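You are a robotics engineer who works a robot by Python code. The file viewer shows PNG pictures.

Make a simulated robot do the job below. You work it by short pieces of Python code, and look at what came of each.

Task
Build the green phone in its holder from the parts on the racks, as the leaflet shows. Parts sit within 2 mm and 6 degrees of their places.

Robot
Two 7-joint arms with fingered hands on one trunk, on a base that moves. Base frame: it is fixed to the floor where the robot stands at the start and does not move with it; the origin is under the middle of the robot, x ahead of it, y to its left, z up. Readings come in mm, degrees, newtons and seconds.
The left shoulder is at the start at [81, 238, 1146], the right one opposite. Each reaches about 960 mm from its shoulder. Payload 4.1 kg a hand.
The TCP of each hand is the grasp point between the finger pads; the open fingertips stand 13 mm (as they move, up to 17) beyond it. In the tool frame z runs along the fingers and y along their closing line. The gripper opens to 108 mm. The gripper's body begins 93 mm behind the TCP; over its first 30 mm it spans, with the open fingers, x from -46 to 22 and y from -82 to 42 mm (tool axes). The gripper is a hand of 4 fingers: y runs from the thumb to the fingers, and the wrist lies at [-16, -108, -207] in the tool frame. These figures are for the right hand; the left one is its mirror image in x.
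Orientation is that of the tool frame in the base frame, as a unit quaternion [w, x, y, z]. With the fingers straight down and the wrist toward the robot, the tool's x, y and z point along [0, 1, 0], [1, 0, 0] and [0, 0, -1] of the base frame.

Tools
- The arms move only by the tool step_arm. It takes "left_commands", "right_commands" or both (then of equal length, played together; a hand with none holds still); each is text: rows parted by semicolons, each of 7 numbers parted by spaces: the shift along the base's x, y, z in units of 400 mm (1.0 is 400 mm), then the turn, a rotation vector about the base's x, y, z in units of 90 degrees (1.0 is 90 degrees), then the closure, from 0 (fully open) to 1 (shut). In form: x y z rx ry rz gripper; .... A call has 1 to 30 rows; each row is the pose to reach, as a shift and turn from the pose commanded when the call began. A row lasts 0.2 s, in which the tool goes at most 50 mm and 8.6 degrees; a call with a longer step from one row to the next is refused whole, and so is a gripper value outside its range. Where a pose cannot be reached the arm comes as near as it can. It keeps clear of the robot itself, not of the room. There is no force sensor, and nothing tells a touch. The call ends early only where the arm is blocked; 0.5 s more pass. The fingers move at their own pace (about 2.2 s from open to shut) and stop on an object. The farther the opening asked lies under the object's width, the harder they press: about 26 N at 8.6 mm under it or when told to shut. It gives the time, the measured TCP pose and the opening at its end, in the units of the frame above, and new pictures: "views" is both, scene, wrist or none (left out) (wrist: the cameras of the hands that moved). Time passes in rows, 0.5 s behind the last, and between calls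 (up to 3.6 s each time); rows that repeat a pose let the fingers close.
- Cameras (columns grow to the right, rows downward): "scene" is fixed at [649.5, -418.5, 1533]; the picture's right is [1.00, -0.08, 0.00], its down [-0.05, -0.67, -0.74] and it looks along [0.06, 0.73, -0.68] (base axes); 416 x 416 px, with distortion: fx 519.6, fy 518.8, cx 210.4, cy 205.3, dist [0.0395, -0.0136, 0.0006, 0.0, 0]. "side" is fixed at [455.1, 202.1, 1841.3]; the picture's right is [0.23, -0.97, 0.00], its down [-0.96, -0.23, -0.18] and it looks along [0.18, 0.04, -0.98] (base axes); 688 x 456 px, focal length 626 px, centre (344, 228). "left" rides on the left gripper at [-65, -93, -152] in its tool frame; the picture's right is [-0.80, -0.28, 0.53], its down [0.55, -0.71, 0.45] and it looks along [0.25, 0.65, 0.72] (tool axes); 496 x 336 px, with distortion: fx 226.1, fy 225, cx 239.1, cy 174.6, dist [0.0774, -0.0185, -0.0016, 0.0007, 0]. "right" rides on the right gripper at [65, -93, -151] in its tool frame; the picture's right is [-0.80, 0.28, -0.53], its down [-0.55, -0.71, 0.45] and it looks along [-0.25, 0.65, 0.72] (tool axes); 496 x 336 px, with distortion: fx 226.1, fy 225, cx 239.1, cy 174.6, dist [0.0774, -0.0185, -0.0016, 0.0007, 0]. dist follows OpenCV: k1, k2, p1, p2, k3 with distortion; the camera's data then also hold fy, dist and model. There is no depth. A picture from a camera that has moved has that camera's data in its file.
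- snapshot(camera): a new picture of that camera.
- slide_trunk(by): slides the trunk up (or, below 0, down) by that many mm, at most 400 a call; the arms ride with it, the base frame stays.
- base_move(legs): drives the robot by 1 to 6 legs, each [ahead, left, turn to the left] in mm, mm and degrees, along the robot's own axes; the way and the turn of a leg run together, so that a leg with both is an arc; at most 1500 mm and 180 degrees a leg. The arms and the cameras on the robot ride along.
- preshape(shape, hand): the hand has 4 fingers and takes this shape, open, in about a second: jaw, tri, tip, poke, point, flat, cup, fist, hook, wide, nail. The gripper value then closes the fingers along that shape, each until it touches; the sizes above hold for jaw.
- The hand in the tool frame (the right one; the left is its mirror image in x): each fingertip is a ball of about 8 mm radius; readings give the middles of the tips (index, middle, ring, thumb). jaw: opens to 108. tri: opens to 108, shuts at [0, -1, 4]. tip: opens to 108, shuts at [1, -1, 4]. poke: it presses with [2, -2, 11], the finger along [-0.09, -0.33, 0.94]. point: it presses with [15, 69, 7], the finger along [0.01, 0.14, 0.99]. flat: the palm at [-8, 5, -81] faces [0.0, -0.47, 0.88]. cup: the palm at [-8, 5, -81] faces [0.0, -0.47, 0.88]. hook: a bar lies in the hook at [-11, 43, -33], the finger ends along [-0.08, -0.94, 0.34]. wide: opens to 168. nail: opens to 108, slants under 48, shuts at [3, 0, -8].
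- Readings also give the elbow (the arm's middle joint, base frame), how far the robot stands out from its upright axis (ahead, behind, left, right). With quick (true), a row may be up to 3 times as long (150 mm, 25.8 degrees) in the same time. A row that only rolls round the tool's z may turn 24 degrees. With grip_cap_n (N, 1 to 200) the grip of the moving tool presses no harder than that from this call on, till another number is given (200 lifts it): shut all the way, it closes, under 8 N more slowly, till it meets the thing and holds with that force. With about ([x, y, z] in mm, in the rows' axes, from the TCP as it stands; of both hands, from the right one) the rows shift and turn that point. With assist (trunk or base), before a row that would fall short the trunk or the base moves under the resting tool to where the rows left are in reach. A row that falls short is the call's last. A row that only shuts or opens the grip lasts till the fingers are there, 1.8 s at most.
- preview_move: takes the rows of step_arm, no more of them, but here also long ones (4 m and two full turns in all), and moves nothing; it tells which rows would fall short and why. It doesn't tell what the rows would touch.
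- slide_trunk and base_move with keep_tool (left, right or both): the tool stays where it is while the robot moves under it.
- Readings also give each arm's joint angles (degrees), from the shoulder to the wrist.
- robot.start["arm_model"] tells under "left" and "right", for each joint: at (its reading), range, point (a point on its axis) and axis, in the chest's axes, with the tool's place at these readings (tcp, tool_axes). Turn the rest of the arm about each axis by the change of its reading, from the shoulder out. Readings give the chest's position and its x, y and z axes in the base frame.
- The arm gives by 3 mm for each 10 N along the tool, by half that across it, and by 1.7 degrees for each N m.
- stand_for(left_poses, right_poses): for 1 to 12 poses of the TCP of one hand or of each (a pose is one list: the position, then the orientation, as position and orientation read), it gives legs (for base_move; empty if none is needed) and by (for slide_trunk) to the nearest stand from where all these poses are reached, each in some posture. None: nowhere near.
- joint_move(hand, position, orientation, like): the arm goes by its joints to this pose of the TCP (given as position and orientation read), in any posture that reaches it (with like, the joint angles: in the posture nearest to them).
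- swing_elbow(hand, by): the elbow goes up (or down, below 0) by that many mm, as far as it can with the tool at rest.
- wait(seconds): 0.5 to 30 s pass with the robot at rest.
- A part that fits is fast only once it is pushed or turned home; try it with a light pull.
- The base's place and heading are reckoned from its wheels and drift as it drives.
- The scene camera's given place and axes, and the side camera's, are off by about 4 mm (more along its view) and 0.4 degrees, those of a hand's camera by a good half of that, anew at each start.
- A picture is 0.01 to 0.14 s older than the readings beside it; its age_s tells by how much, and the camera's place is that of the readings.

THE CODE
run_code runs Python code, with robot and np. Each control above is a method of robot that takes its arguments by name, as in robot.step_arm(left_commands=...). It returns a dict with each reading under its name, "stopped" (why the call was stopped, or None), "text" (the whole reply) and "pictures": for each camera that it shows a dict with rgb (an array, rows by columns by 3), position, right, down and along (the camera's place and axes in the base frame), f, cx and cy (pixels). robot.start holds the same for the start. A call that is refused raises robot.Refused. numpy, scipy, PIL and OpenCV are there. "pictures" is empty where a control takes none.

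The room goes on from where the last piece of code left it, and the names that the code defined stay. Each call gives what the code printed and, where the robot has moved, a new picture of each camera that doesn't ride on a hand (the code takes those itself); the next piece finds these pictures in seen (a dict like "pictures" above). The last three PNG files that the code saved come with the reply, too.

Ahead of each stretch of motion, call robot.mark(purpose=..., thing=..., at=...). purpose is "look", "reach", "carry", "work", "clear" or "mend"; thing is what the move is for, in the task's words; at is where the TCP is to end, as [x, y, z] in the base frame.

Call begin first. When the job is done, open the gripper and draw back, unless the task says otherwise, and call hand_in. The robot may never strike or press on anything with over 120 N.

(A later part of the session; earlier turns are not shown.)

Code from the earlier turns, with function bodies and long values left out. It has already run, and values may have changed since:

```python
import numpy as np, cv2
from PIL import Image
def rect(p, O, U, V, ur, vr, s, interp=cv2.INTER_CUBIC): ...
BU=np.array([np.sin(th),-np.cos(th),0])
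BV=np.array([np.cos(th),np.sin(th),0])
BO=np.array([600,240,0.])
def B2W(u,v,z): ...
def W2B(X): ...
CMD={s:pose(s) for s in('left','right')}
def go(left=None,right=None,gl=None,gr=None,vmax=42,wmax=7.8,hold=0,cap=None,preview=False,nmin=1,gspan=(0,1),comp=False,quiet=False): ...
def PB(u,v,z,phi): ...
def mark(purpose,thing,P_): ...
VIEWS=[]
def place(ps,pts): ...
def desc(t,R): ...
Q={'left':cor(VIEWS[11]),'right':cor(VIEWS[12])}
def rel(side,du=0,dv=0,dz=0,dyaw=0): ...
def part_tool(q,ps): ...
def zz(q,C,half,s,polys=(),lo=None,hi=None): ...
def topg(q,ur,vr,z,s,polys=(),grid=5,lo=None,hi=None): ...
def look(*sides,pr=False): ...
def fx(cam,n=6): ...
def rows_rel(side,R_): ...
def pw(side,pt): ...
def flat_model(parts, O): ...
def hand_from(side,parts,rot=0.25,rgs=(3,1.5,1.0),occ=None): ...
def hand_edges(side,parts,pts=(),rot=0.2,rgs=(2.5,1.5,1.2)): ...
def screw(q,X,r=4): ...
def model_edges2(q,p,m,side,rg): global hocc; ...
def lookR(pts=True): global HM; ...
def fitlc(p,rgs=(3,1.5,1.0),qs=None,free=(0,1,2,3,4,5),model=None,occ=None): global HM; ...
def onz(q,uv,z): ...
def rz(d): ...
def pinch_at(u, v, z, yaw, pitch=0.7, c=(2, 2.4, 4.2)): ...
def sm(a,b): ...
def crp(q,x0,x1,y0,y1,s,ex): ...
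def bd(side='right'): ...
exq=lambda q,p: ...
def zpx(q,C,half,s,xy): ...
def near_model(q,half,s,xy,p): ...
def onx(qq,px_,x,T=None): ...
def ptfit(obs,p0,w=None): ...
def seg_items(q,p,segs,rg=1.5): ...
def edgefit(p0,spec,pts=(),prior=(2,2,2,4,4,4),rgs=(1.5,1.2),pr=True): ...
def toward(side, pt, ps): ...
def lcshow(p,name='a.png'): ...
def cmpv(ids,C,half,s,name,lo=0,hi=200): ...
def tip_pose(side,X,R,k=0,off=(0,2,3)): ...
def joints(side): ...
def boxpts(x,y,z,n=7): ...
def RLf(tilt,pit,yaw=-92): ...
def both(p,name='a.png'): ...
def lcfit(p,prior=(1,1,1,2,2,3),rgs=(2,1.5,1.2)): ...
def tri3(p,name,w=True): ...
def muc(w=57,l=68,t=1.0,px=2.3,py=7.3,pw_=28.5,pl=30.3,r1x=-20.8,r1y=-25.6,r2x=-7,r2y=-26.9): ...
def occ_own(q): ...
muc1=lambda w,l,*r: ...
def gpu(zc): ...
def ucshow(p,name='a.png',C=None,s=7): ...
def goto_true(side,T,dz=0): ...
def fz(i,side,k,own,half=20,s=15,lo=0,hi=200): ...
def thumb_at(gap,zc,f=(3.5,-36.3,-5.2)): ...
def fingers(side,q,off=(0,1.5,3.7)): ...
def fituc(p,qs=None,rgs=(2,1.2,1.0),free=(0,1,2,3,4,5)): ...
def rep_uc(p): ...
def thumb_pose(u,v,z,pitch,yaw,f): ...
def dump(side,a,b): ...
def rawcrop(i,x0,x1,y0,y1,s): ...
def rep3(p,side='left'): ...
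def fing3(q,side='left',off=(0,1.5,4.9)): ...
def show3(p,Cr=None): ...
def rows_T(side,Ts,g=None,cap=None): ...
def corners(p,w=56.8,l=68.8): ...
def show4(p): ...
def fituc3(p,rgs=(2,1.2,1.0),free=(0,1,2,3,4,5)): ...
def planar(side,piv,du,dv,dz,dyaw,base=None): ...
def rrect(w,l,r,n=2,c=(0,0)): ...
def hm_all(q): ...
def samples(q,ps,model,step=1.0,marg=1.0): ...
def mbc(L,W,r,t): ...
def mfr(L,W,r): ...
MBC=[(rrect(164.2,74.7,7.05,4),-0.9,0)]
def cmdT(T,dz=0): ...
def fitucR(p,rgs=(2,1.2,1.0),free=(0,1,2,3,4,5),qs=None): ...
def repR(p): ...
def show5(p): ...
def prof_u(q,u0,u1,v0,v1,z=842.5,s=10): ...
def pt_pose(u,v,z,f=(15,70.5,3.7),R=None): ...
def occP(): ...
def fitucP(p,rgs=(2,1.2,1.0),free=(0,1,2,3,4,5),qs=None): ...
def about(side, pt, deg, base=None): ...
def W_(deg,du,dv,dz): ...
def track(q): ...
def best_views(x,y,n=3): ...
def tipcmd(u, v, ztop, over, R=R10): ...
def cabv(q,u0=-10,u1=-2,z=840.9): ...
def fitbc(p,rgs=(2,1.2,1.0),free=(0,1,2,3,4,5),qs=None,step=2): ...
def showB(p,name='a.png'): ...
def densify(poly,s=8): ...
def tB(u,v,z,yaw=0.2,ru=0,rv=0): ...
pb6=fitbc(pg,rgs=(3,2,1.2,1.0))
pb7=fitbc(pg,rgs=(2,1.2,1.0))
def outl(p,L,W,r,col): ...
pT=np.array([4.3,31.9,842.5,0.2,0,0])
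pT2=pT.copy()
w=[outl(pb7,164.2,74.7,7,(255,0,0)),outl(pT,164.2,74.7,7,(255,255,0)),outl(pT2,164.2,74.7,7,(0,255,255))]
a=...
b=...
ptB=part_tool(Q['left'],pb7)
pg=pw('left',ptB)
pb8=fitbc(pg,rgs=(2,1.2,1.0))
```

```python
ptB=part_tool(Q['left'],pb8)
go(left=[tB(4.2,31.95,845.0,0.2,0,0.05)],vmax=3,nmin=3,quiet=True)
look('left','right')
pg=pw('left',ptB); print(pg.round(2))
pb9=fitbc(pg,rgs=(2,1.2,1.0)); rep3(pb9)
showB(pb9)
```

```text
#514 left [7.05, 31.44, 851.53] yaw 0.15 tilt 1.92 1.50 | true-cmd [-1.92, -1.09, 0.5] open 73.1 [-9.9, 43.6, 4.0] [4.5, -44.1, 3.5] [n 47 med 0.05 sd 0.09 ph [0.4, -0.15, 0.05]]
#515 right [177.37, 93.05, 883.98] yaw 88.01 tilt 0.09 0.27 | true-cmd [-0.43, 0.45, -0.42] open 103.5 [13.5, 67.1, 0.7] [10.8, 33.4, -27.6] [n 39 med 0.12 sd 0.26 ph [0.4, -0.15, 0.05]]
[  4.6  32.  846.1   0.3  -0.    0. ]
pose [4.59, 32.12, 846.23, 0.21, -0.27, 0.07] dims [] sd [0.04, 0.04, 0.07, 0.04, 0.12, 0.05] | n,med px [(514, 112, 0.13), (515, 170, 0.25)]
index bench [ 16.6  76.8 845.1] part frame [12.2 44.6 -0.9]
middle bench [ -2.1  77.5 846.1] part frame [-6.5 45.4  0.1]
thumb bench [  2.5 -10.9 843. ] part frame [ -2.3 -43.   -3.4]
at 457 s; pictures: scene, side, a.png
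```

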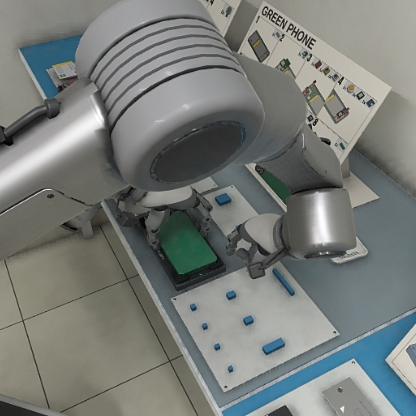

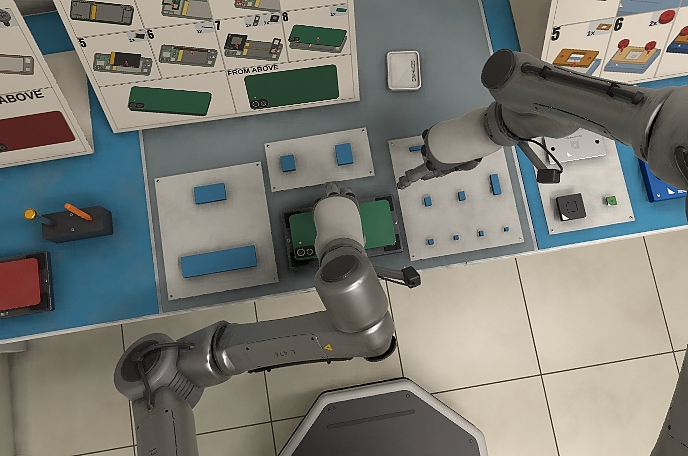

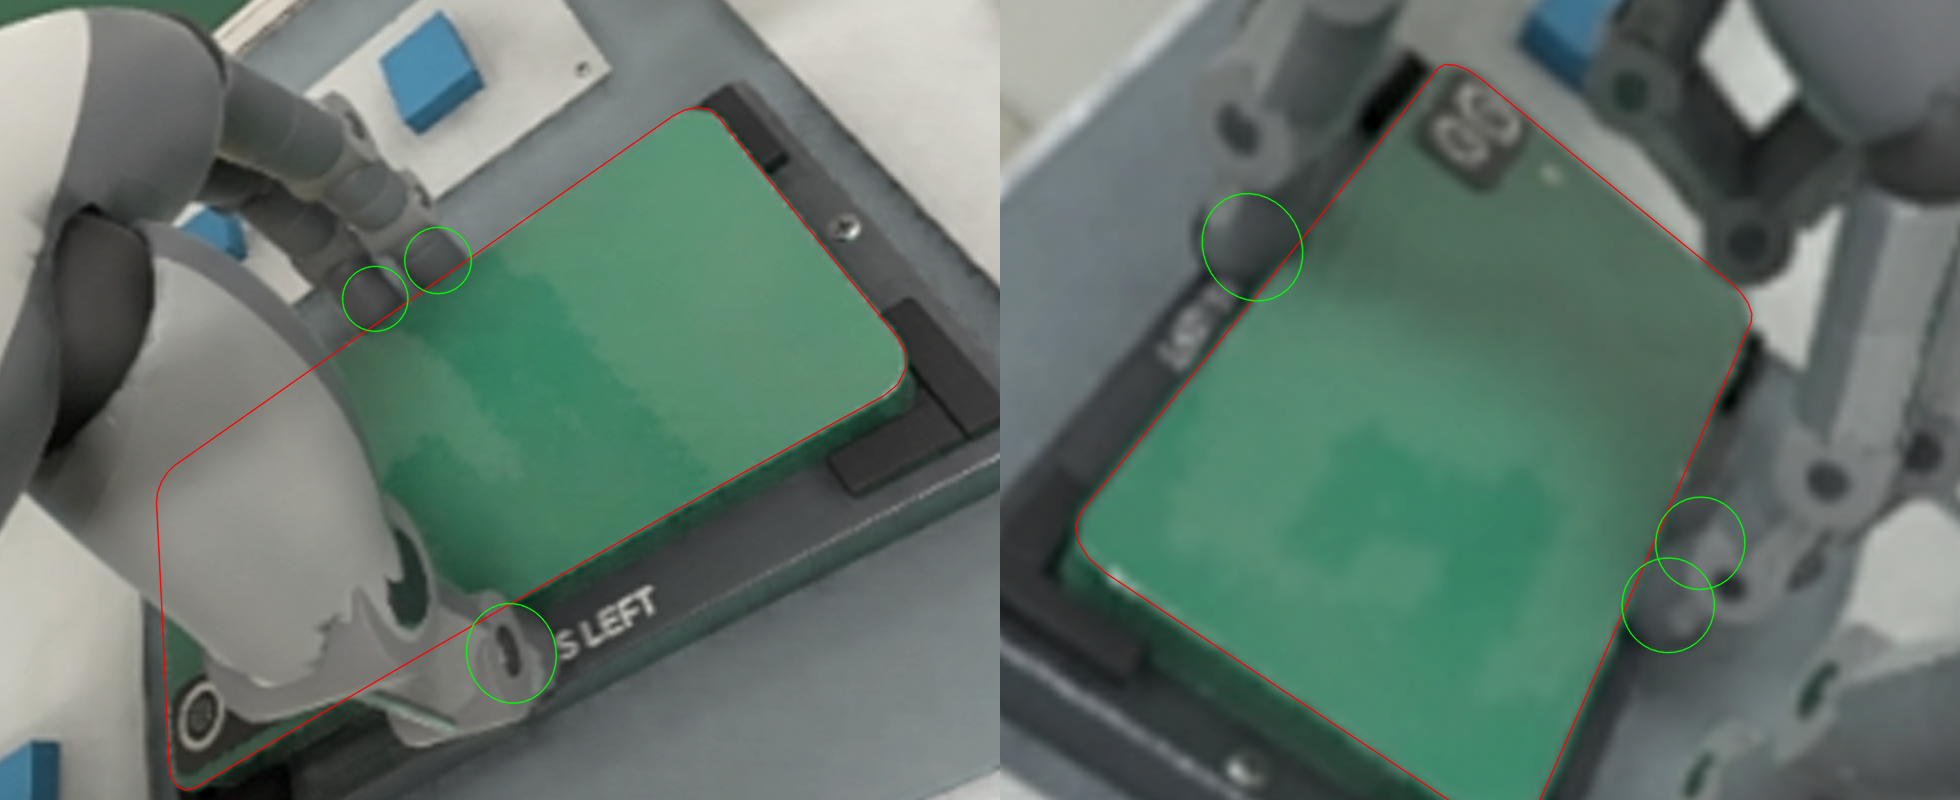

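```python
rows_rel('left',[(0,0,0.9,0.345),(0,0,0.9,0.25)])
look('left','right')
pg=pb9.copy(); pg[2]=844
pb10=fitbc(pg,rgs=(3,2,1.2,1.0)); rep3(pb10)
showB(pb10)
```

```text
#516 left [6.7, 31.12, 850.74] yaw 0.12 tilt 1.92 1.53 | true-cmd [-2.28, -1.4, -1.18] open 81.3 [-11.2, 48.3, 3.4] [4.8, -47.4, 2.9] [n 46 med 0.06 sd 0.12 ph [0.4, -0.15, 0.05]]
#517 right [177.26, 93.05, 883.84] yaw 88.01 tilt 0.09 0.28 | true-cmd [-0.54, 0.45, -0.56] open 103.5 [13.5, 67.1, 0.7] [10.8, 33.4, -27.6] [n 39 med 0.13 sd 0.26 ph [0.4, -0.15, 0.05]]
pose [4.14, 31.86, 844.8, 0.14, 0.65, -0.01] dims [] sd [0.04, 0.03, 0.07, 0.03, 0.11, 0.05] | n,med px [(516, 104, 0.12), (517, 222, 0.13)]
index bench [ 17.6  81.2 845. ] part frame [13.6 49.3 -0.3]
middle bench [ -2.3  80.5 844.2] part frame [-6.4 48.6 -1.1]
thumb bench [  1.8 -14.5 842.7] part frame [ -2.4 -46.4  -1.5]
at 458 s; pictures: scene, side, a.png
```

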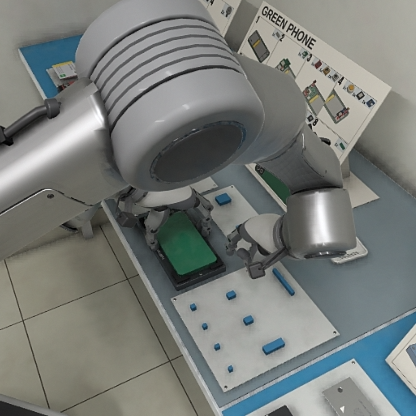

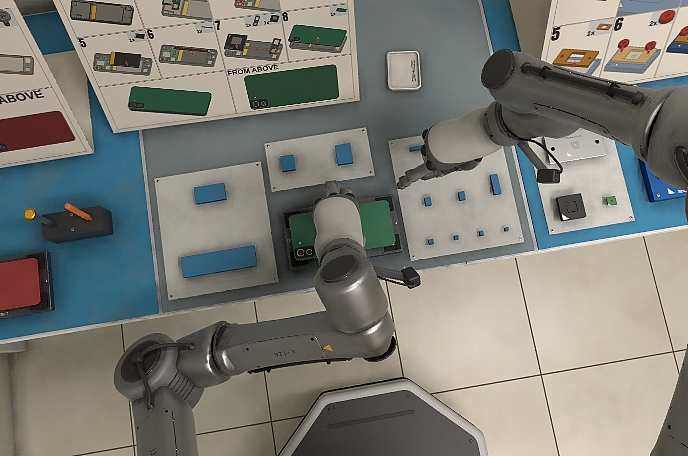

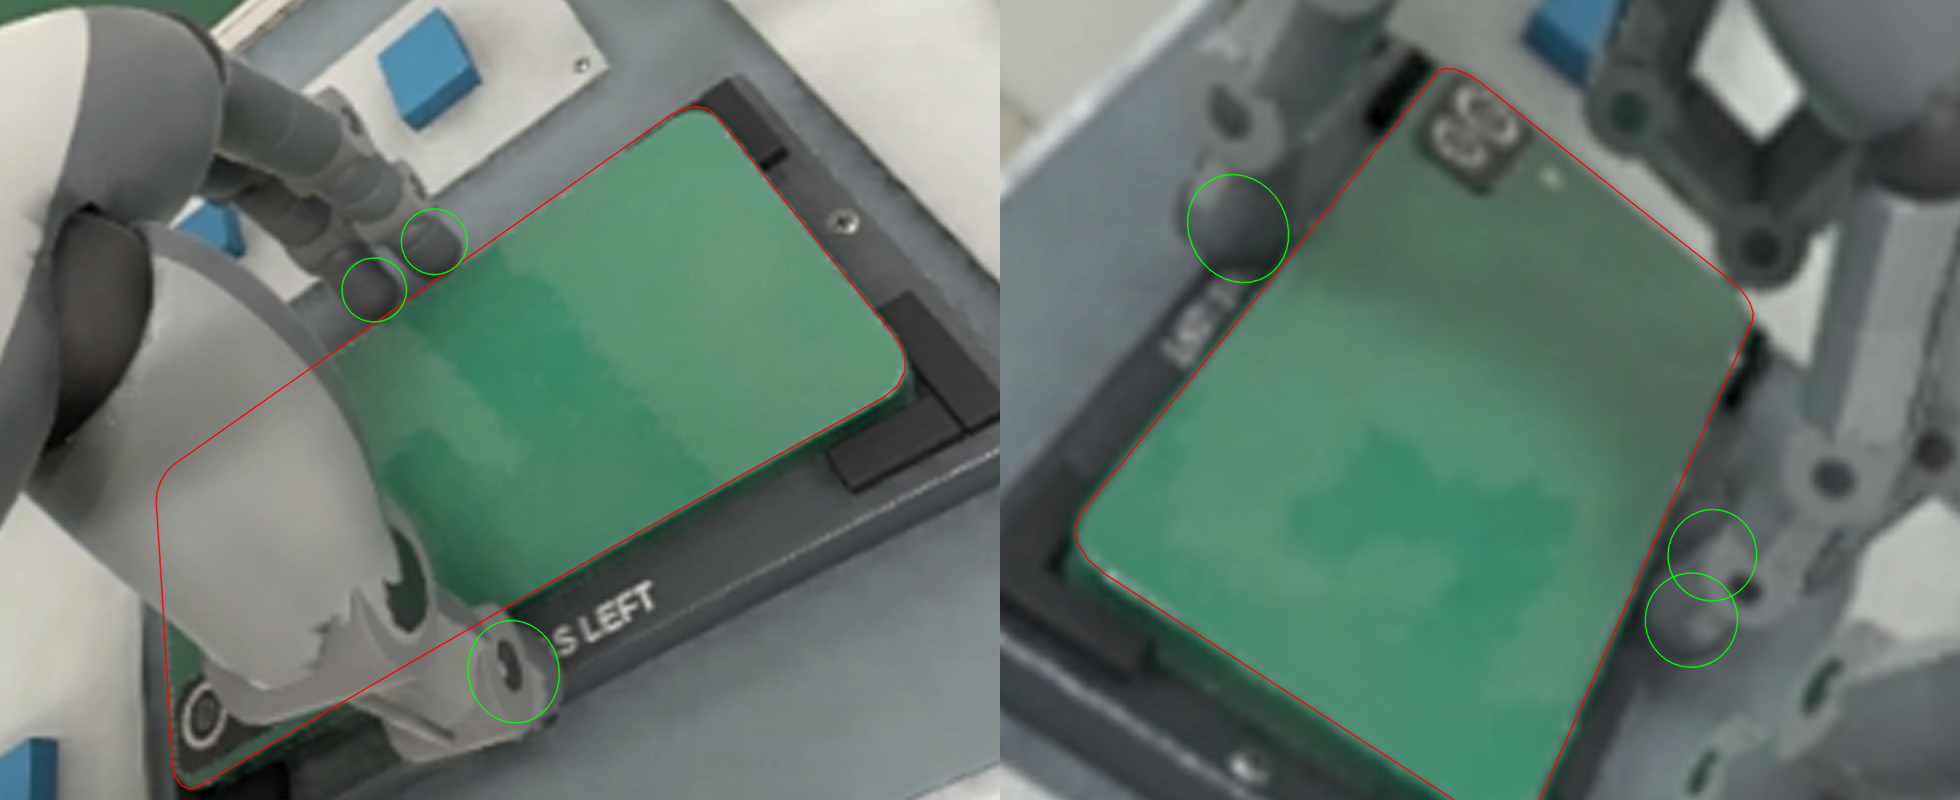

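```python
qs_=fx('side')
print(type(VIEWS), len(VIEWS))
# approximate 3D place of step 8 on the leaflet: intersect side ray with a few heights, and choose views that see it large
def ray(q,uv):
    d=np.array(q['along'])+np.array(q['right'])*(uv[0]-q['cx'])/q['f']+np.array(q['down'])*(uv[1]-q['cy'])/q['f']; return np.array(q['position']),d/np.linalg.norm(d)
o,d=ray(qs_,(318,38))
for z in (880,900,920,940): print(z,W2B(o+d*(z-o[2])/d[2]).round(0))
Image.fromarray(qs_['rgb'][0:120,210:370]).resize((1280,960),Image.LANCZOS).save('a.png')
v0=VIEWS[0] if isinstance(VIEWS,list) else list(VIEWS.values())[0]
print(v0.keys())
```

```text
<class 'list'> 518
880 [ 17. 348. 880.]
900 [ 16. 338. 900.]
920 [ 16. 328. 920.]
940 [ 15. 317. 940.]
dict_keys(['position', 'right', 'down', 'along', 'f', 'cx', 'cy', 'fy', 'dist', 'model', 'age_s', 'rgb', 'cam', 'st', 'id', 't'])
at 458 s; pictures: a.png
```

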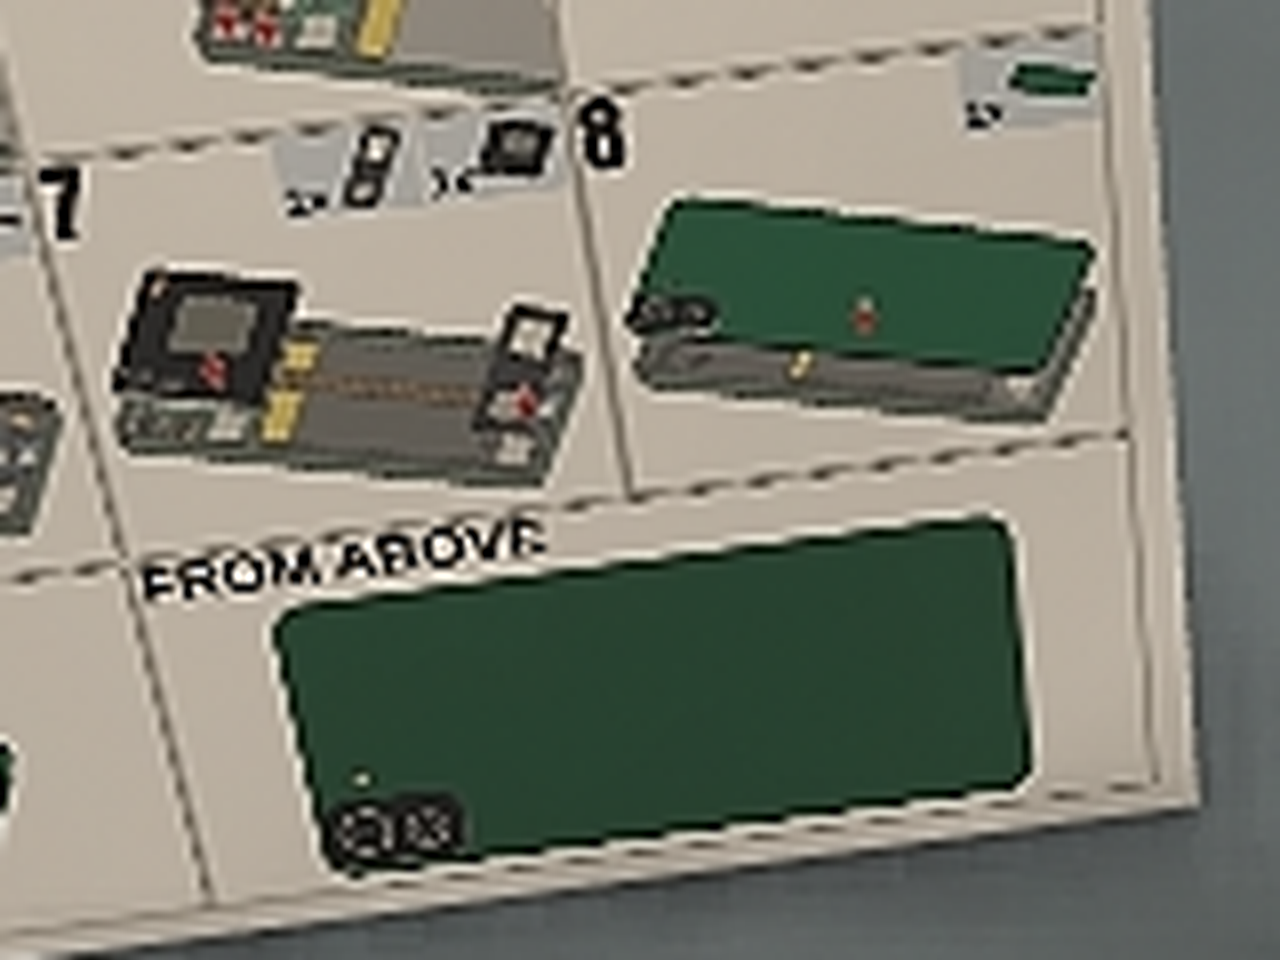

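```python
LP=PB(-140,14,885,0)
lw=[rel('left',0,0,22),rel('left',-6,0,34),(LP[0]+40*BU,LP[1]),LP]
print(desc(*CMD['left']),desc(*CMD['right']))
T1=tipcmd(4,32,844,-12); print(desc(*T1))
go(left=lw,gl=0.0,vmax=35,preview=True)
```

```text
[8.97, 32.53, 851.92] yaw 0.20 tilt 1.82 1.65 [177.8, 92.6, 884.4] yaw 88.00 tilt 0.00 -0.00
[74.3, 45.6, 853.15] yaw 88.00 tilt 0.35 9.99
8 rows every row is in reach
left fingertips at the last pose, as now bent (base frame): [[603.0, 386.0, 880.0], [596.0, 403.0, 880.0], [537.0, 398.0, 946.0], [509.0, 362.0, 881.0]]
at 458 s; pictures: scene, side
```

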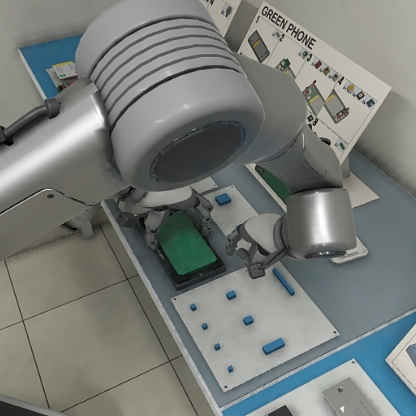

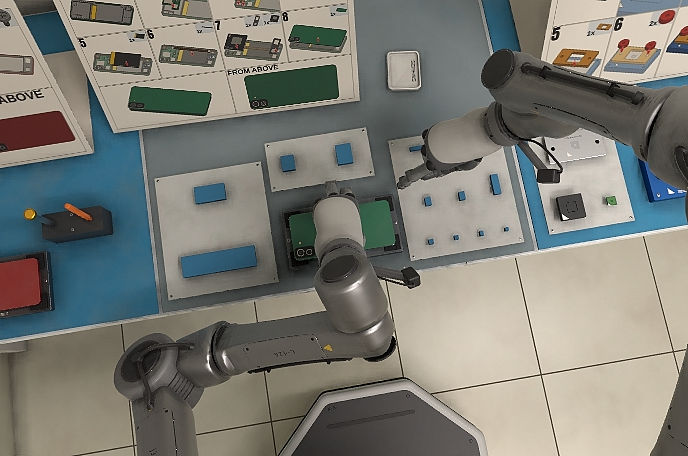

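```python
mark('clear','green back cover',LP)
go(left=lw,gl=0.0,vmax=28,quiet=True)
look('left','right')
pb11=fitbc(pb10,rgs=(2,1.2,1.0))
pb11l=fitbc(pb11,rgs=(1.2,1.0),qs=[Q['left']])
pb11r=fitbc(pb11,rgs=(1.2,1.0),qs=[Q['right']])
def showC(p,name='a.png',ov=True):
    C=B2W(*p[:3]); w=[(place(p,[(x,y,0) for x,y in densify(MBC[0][0])]),(255,0,0))] if ov else []
    Image.fromarray(np.hstack([zz(Q['left'],C-10*BU,(125,100),4,w,lo=0,hi=190),zz(Q['right'],C,(60,50),8,w,lo=0,hi=190)])).save(name)
showC(pb11); showC(pb11,'b.png',False)
```

```text
#518 left [-140.69, 13.5, 883.77] yaw -0.06 tilt 0.28 0.16 | true-cmd [-0.69, -0.5, -1.23] open 108.2 [-8.9, 59.2, 4.9] [6.9, -61.1, 2.9] [n 37 med 0.06 sd 0.11 ph [0.4, -0.15, 0.05]]
#519 right [177.09, 93.06, 884.46] yaw 88.10 tilt 0.21 0.08 | true-cmd [-0.71, 0.46, 0.06] open 103.5 [13.5, 67.1, 0.7] [10.8, 33.4, -27.6] [n 41 med 0.07 sd 0.43 ph [0.4, -0.15, 0.05]]
pose [4.02, 31.82, 845.21, 0.14, 1.26, 0.03] dims [] sd [0.05, 0.03, 0.07, 0.04, 0.08, 0.06] | n,med px [(518, 167, 0.12), (519, 208, 0.13)]
pose [3.91, 31.62, 845.7, 0.17, 1.11, 0.21] dims [] sd [0.05, 0.22, 0.43, 0.1, 0.27, 0.17] | n,med px [(518, 168, 0.12)]
pose [5.32, 31.8, 845.49, 0.3, -0.04, -0.52] dims [] sd [0.23, 0.04, 0.18, 0.05, 0.19, 0.06] | n,med px [(519, 214, 0.12)]
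at 460 s; pictures: scene, side, a.png, b.png
```

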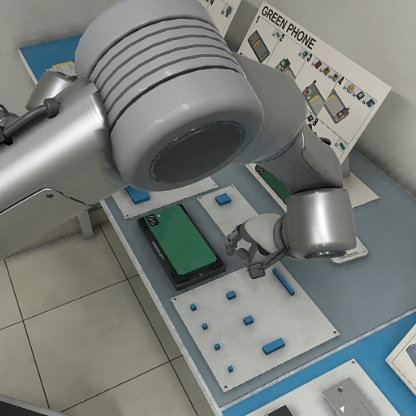

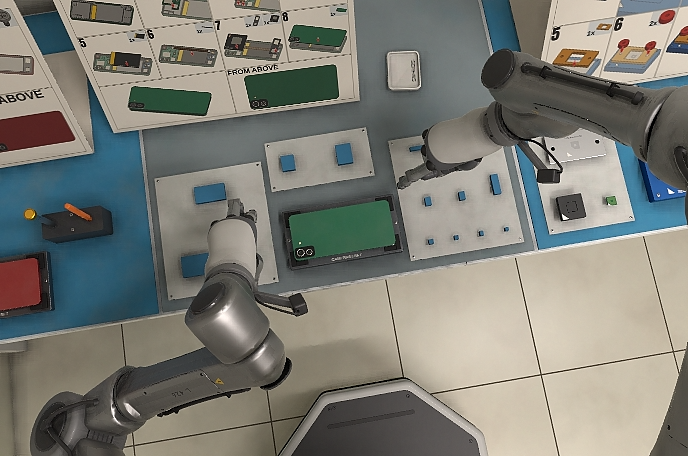

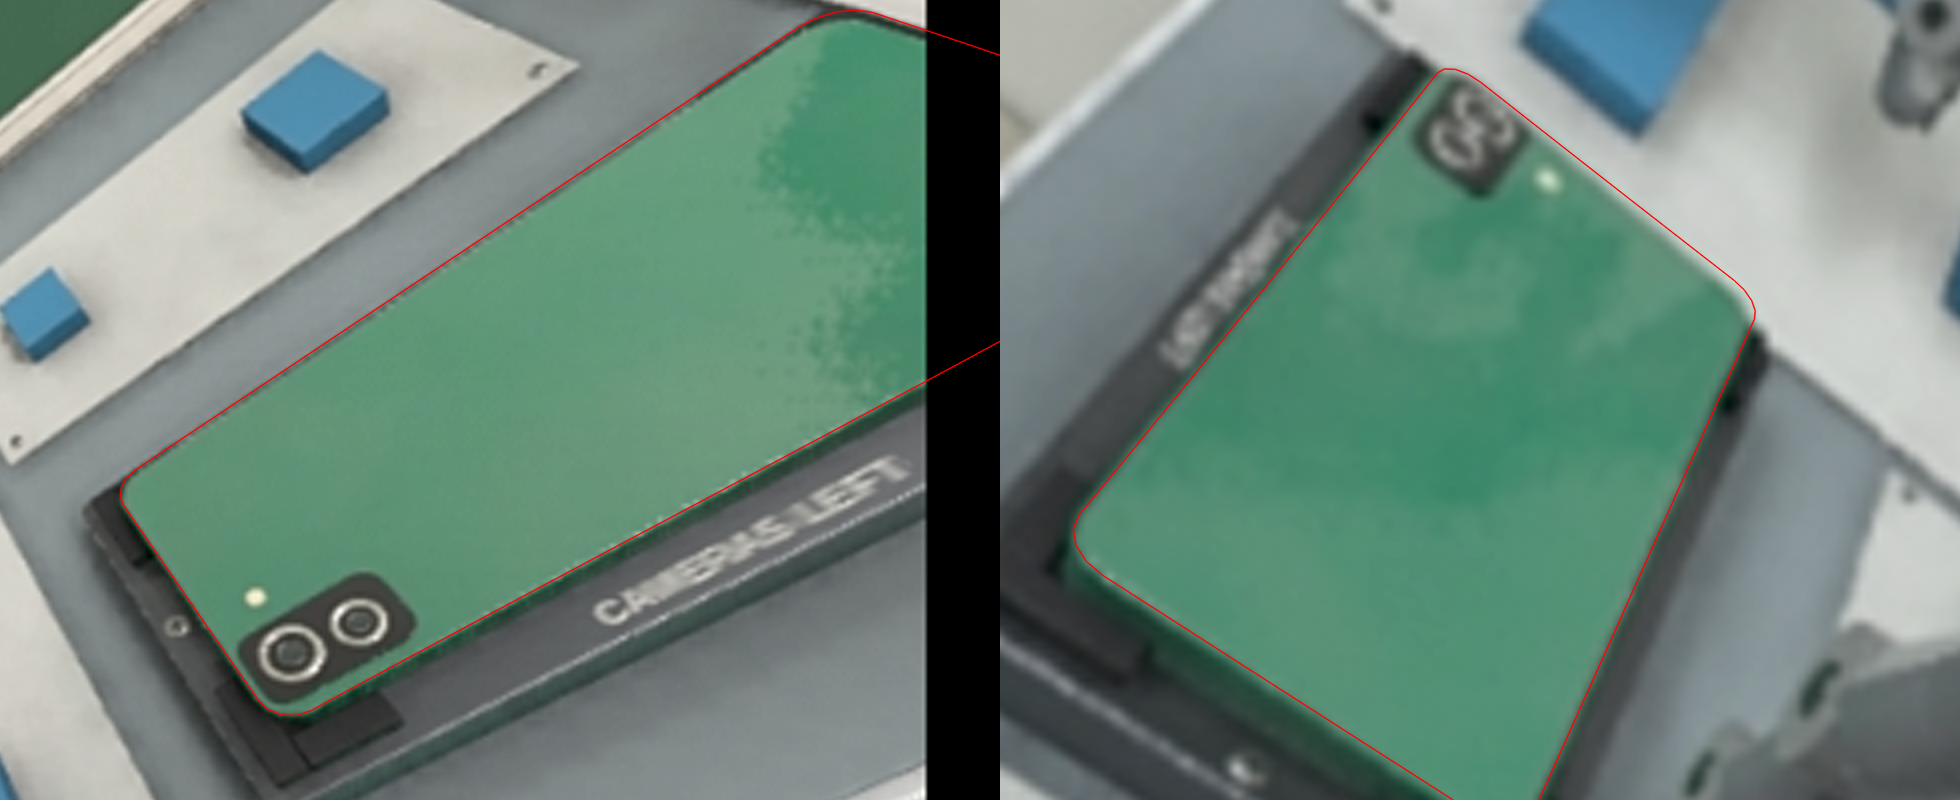

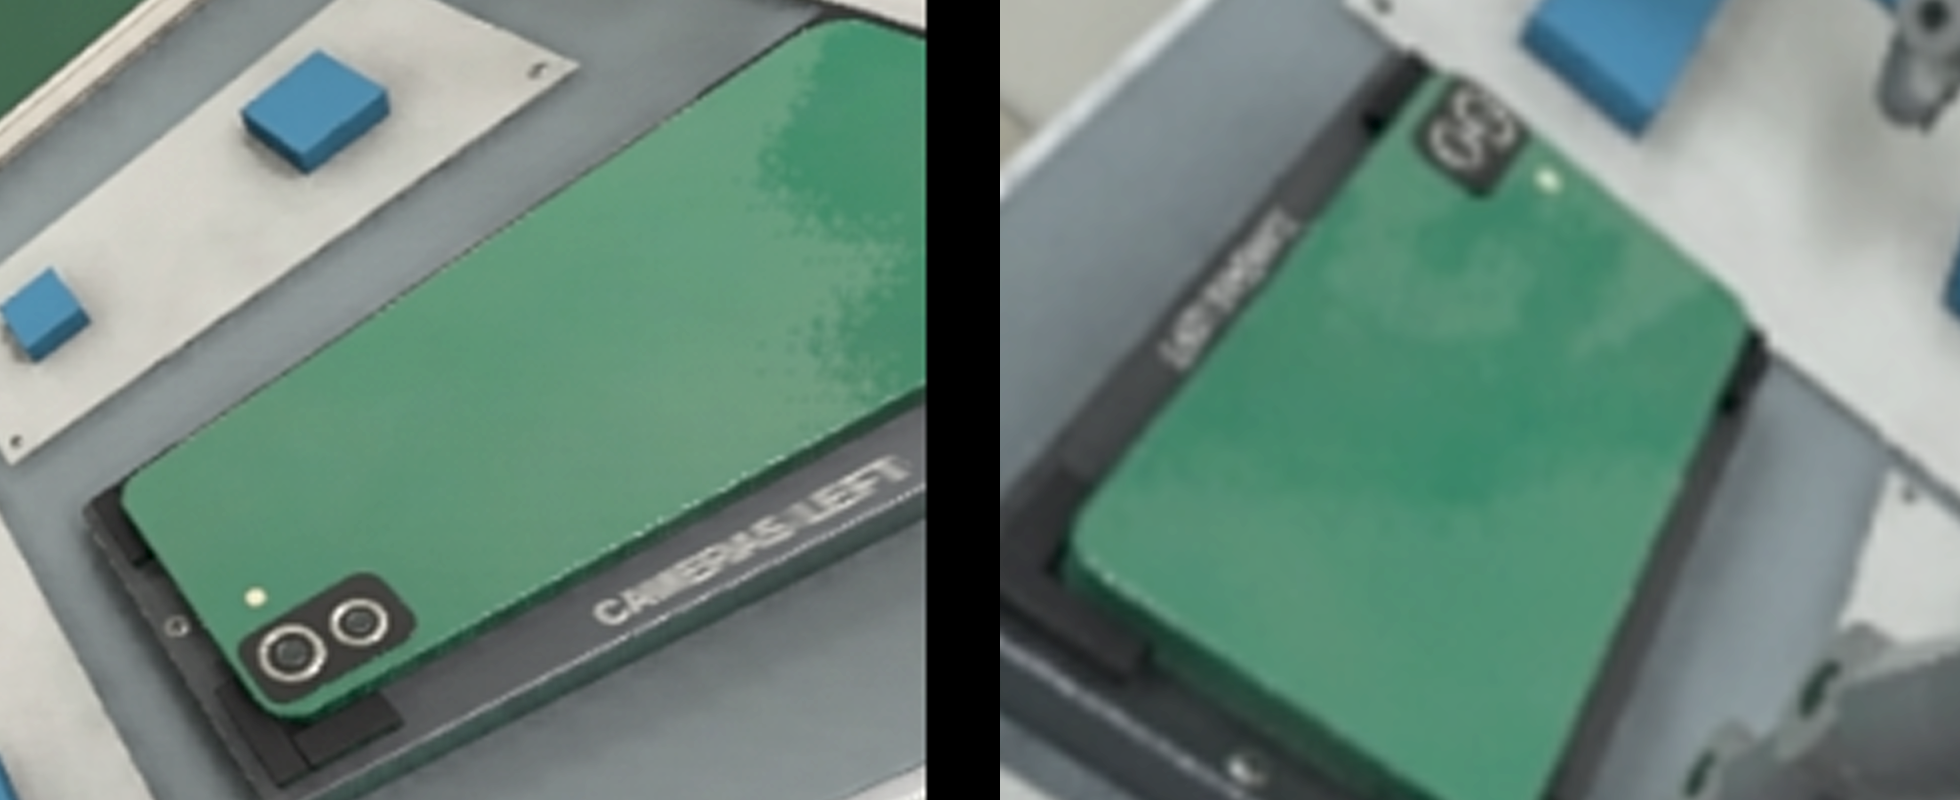

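```python
QL0=Q['left']; QR0=Q['right']
Ta=tipcmd(4,32,844.3,-16); Tb=tipcmd(4,32,844.3,-6); Tc=tipcmd(4,32,844.3,1.3)
mark('work','green back cover',Tc)
go(right=[(Ta[0]+12*BU+5*BV+[0,0,6],Ta[1]),Ta,Tb],vmax=30,quiet=True)
look('right')
Tb_true=Q['right']['tool']
go(right=[Tc],vmax=4,nmin=3,quiet=True)
look('left','right')
def cmpL(q0,q1,C,half=(60,45),s=8,name='a.png'):
    Image.fromarray(np.hstack([zz(q0,C,half,s,[],lo=0,hi=170),zz(q1,C,half,s,[],lo=0,hi=170)])).save(name)
cmpL(QL0,Q['left'],B2W(-30,15,843),(120,90),4)
```

```text
#520 right [74.52, 44.61, 848.09] yaw 88.03 tilt 0.41 9.76 | true-cmd [0.22, -0.99, 0.64] open 103.5 [13.5, 67.1, 0.7] [10.8, 33.4, -27.6] [n 26 med 0.07 sd 0.37 ph [0.4, -0.15, 0.05]]
#521 left [-140.06, 12.78, 883.91] yaw -0.05 tilt 0.06 -0.14 | true-cmd [-0.06, -1.22, -1.09] open 108.2 [-8.9, 59.2, 4.9] [6.9, -61.1, 2.9] [n 33 med 0.07 sd 0.14 ph [0.4, -0.15, 0.05]]
#522 right [74.51, 44.62, 839.68] yaw 87.95 tilt 0.37 10.17 | true-cmd [0.21, -0.98, -0.47] open 0.0 [15.1, 68.0, 0.2] [10.8, 33.4, -27.6] [n 24 med 0.06 sd 0.37 ph [0.4, -0.15, 0.05]]
at 463 s; pictures: scene, side, a.png
```

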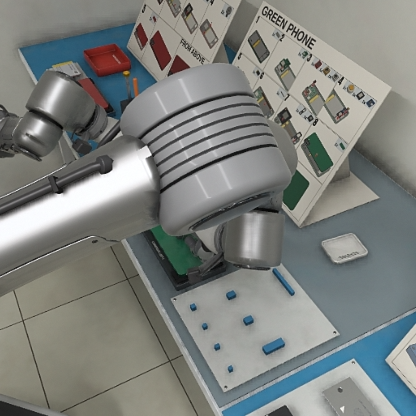

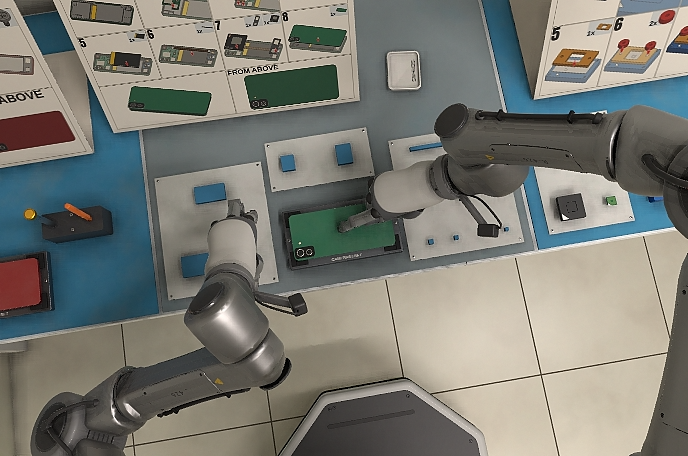

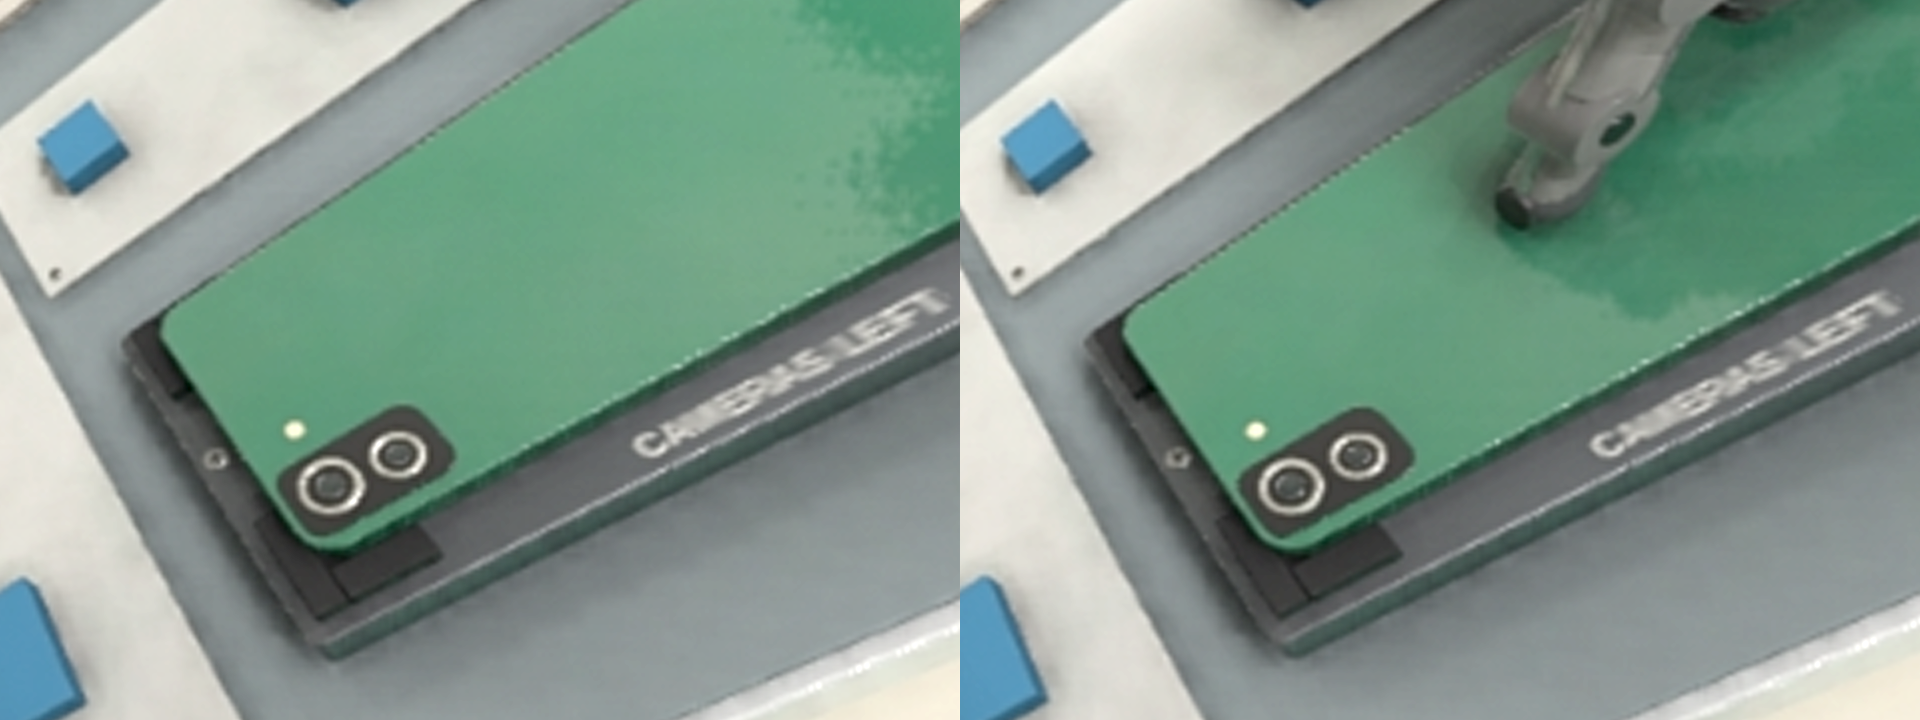

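```python
QL1=Q['left']; QR1=Q['right']
Td=tipcmd(5,32,844.3,5.3)
go(right=[Td],vmax=2,nmin=3,quiet=True)
look('left','right')
cmpL(QL1,Q['left'],B2W(-30,15,843),(120,90),4)
```

```text
#523 left [-140.13, 12.59, 883.96] yaw -0.05 tilt 0.07 -0.14 | true-cmd [-0.13, -1.41, -1.04] open 108.2 [-8.9, 59.2, 4.9] [6.9, -61.1, 2.9] [n 33 med 0.04 sd 0.14 ph [0.4, -0.15, 0.05]]
#524 right [72.38, 45.12, 838.16] yaw 88.03 tilt 0.28 10.80 | true-cmd [-2.92, -0.48, 2.01] open 0.0 [15.5, 69.2, -0.9] [10.8, 33.4, -27.6] [n 25 med 0.07 sd 0.47 ph [0.4, -0.15, 0.05]]
at 464 s; pictures: scene, side, a.png
```

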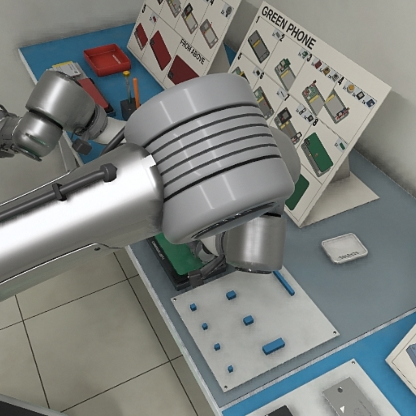

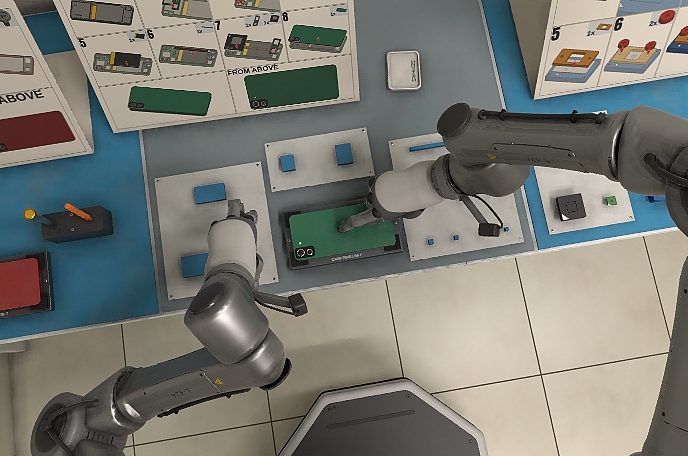

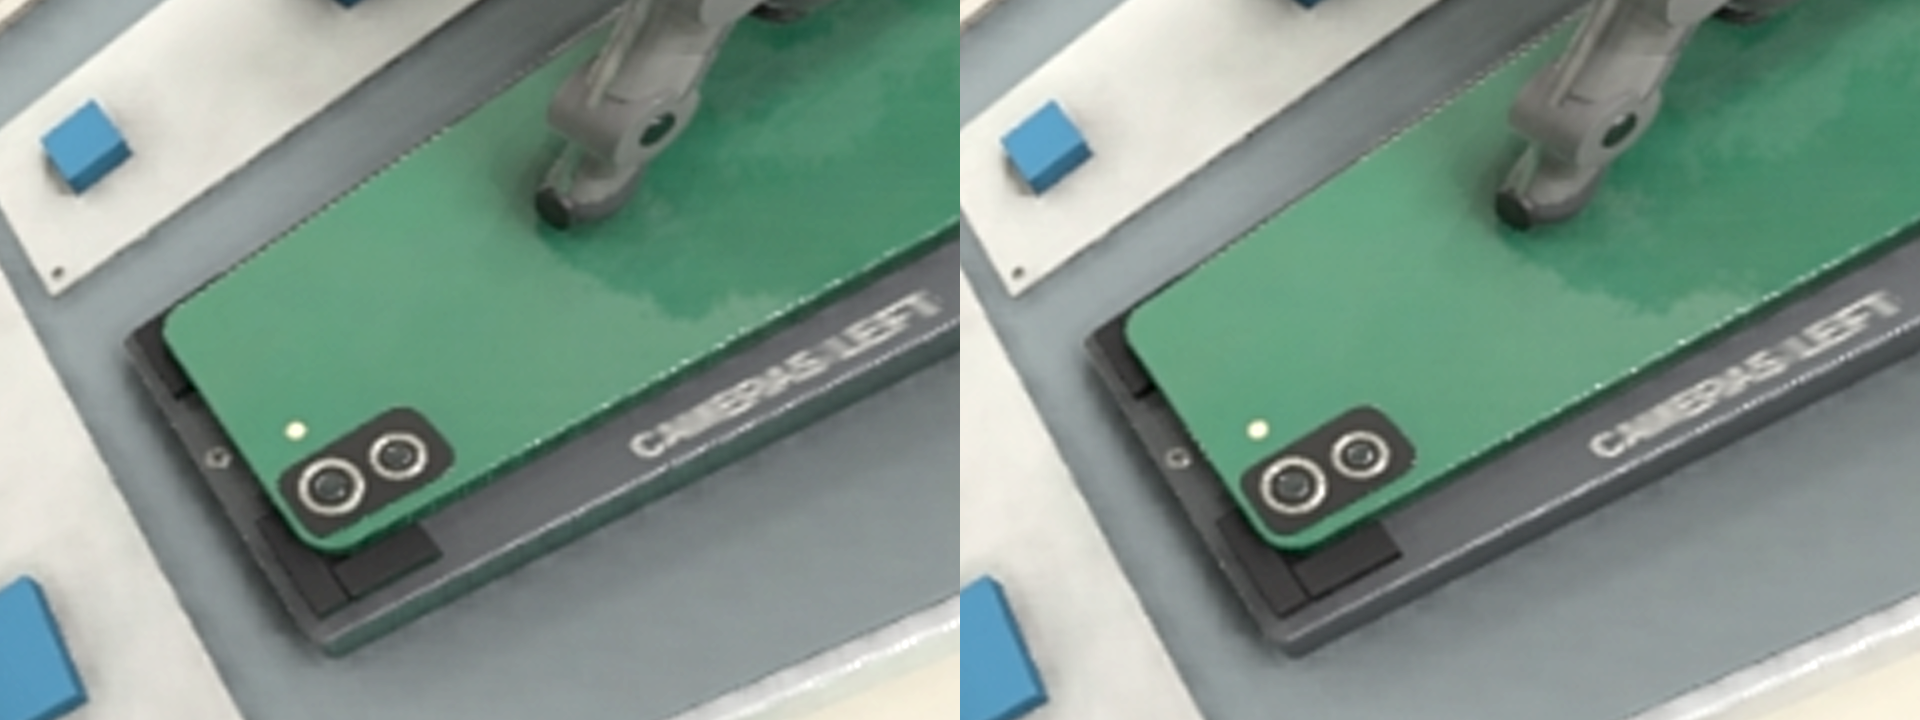

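```python
def blob(q,u,v,z,r,thr=0.6):
    im=rect(q,BO+[0,0,z],BU,BV,(u-r,u+r),(v-r,v+r),10).astype(float)[...,0]
    w=np.clip(im-(im.min()+thr*(im.max()-im.min())),0,None); ys,xs=np.indices(im.shape)
    return np.array([u-r+((xs*w).sum()/w.sum()+0.5)/10,v+r-((ys*w).sum()/w.sum()+0.5)/10])
def ringc(q,u,v,z,r):
    im=rect(q,BO+[0,0,z],BU,BV,(u-r,u+r),(v-r,v+r),10).astype(float)[...,0]
    m=im>im.min()+0.55*(im.max()-im.min()); ys,xs=np.nonzero(m); rr=np.hypot(xs-10*r,ys-10*r); k=(rr>0.5*10*r)&(rr<10*r); xs,ys=xs[k],ys[k]
    s=np.linalg.lstsq(np.c_[xs,ys,np.ones(len(xs))],xs**2+ys**2,rcond=None)[0]
    return np.array([u-r+(s[0]/2+0.5)/10,v+r-(s[1]/2+0.5)/10])
Image.fromarray(np.vstack([topg(q,(-95,30),(-20,45),843.8,10,lo=0,hi=170) for q in (QL0,Q['left'])])).save('a.png')
```

```text
at 464 s; pictures: a.png
```

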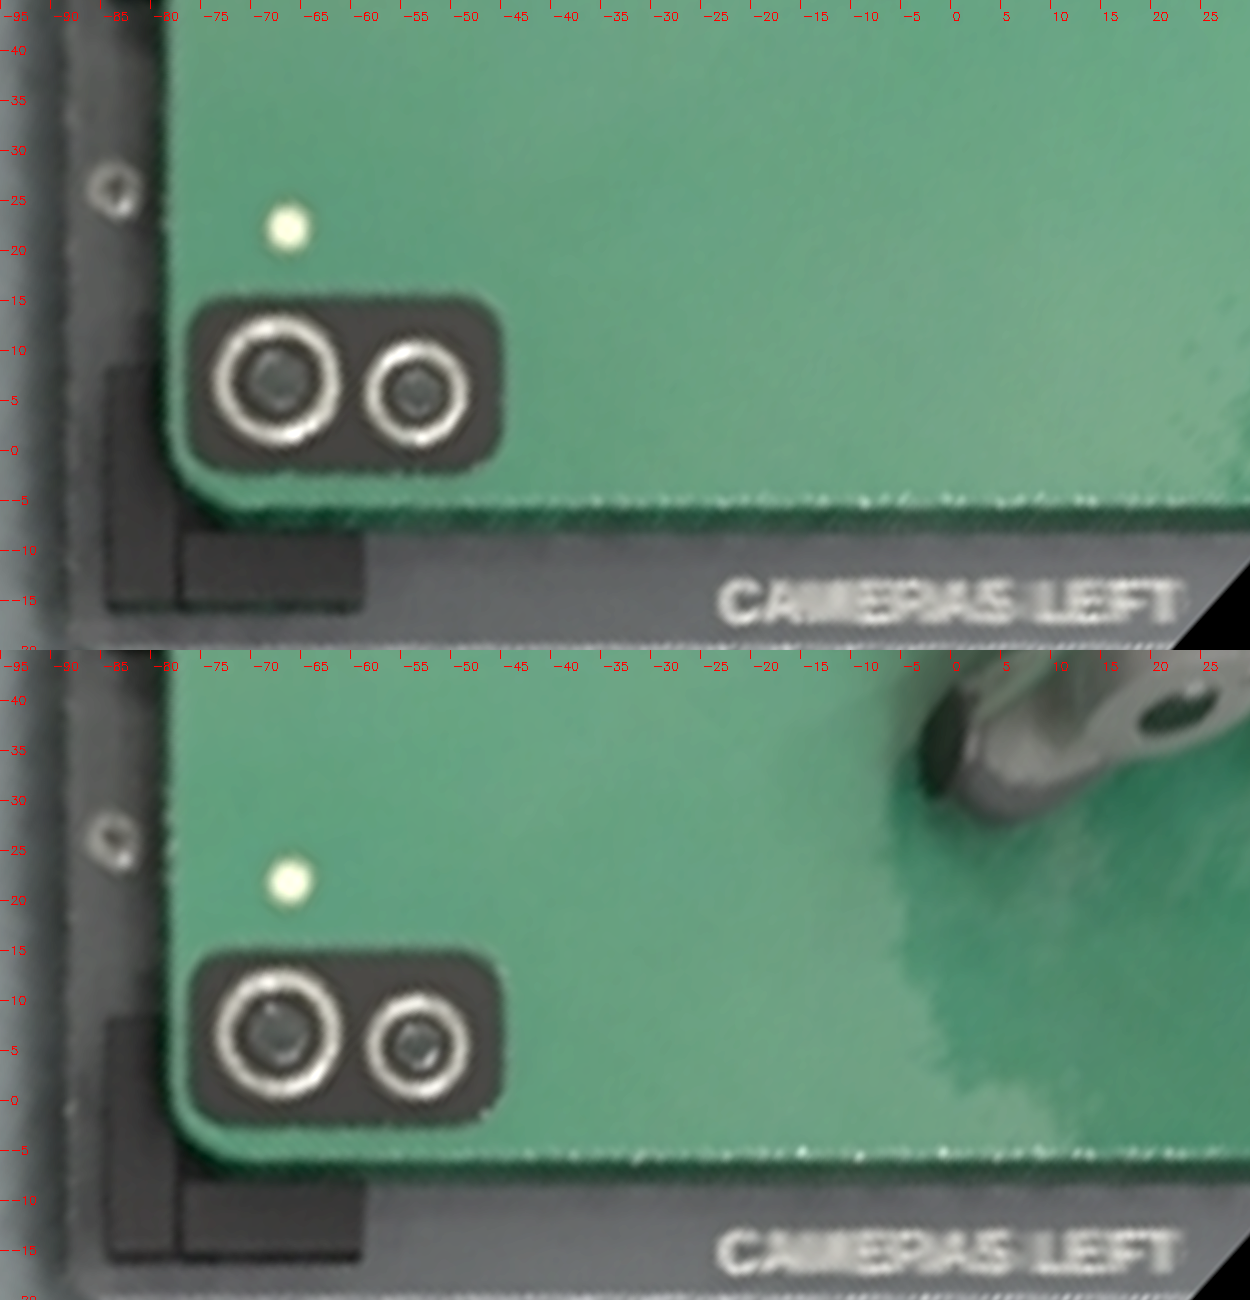

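```python
def feats(q,z=843.8):
    out={'flash':blob(q,-66,22,z,4),'big':ringc(q,-67.3,6.8,z,7.6),'small':ringc(q,-53.3,5.6,z,6.2),'screw':blob(q,-83.6,26,z,3.6,0.45)}
    for u0 in(-50,-20,15):
        im=rect(q,BO+[0,0,z],BU,BV,(u0-8,u0+8),(-11,-2),20).astype(float).mean(1); g=np.gradient(cv2.GaussianBlur(im[:,1:2],(1,0),sigmaX=0.1,sigmaY=2)[:,0]); x=-2-(np.arange(len(g))+0.5)/20
        w=np.clip(-g-(-g).max()*0.5,0,None); e1=(x*w).sum()/w.sum()
        g2=np.gradient(cv2.GaussianBlur(im[:,0:1],(1,0),sigmaX=0.1,sigmaY=2)[:,0])*(x<-6.5); w=np.clip(g2-g2.max()*0.5,0,None); e2=(x*w).sum()/w.sum()
        out['e%d'%u0]=np.array([e1,e2])
    return {k:v.round(2).tolist() for k,v in out.items()}
for q in (QL0,QL1,Q['left']): print(q['id'],feats(q), W2B(q['position']).round(1))
```

```text
518 {'flash': [-66.16, 22.2], 'big': [-67.19, 6.91], 'small': [-53.31, 5.65], 'screw': [-83.7, 25.17], 'e-50': [-5.73, -8.47], 'e-20': [-5.67, -8.44], 'e15': [-5.6, -8.37]} [ -74.1  -81.  1031.6]
521 {'flash': [-66.33, 21.89], 'big': [-67.48, 6.65], 'small': [-53.63, 5.37], 'screw': [-84.08, 25.54], 'e-50': [-5.99, -8.5], 'e-20': [-5.96, -8.58], 'e15': [-5.91, -8.5]} [ -74.3  -81.2 1032.4]
523 {'flash': [-65.97, 21.8], 'big': [-67.07, 6.59], 'small': [-53.2, 5.33], 'screw': [-83.9, 25.22], 'e-50': [-6.02, -8.44], 'e-20': [-5.94, -8.45], 'e15': [-5.87, -8.53]} [ -74.3  -81.4 1032.4]
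at 464 s; pictures: none, as the robot has not moved
```

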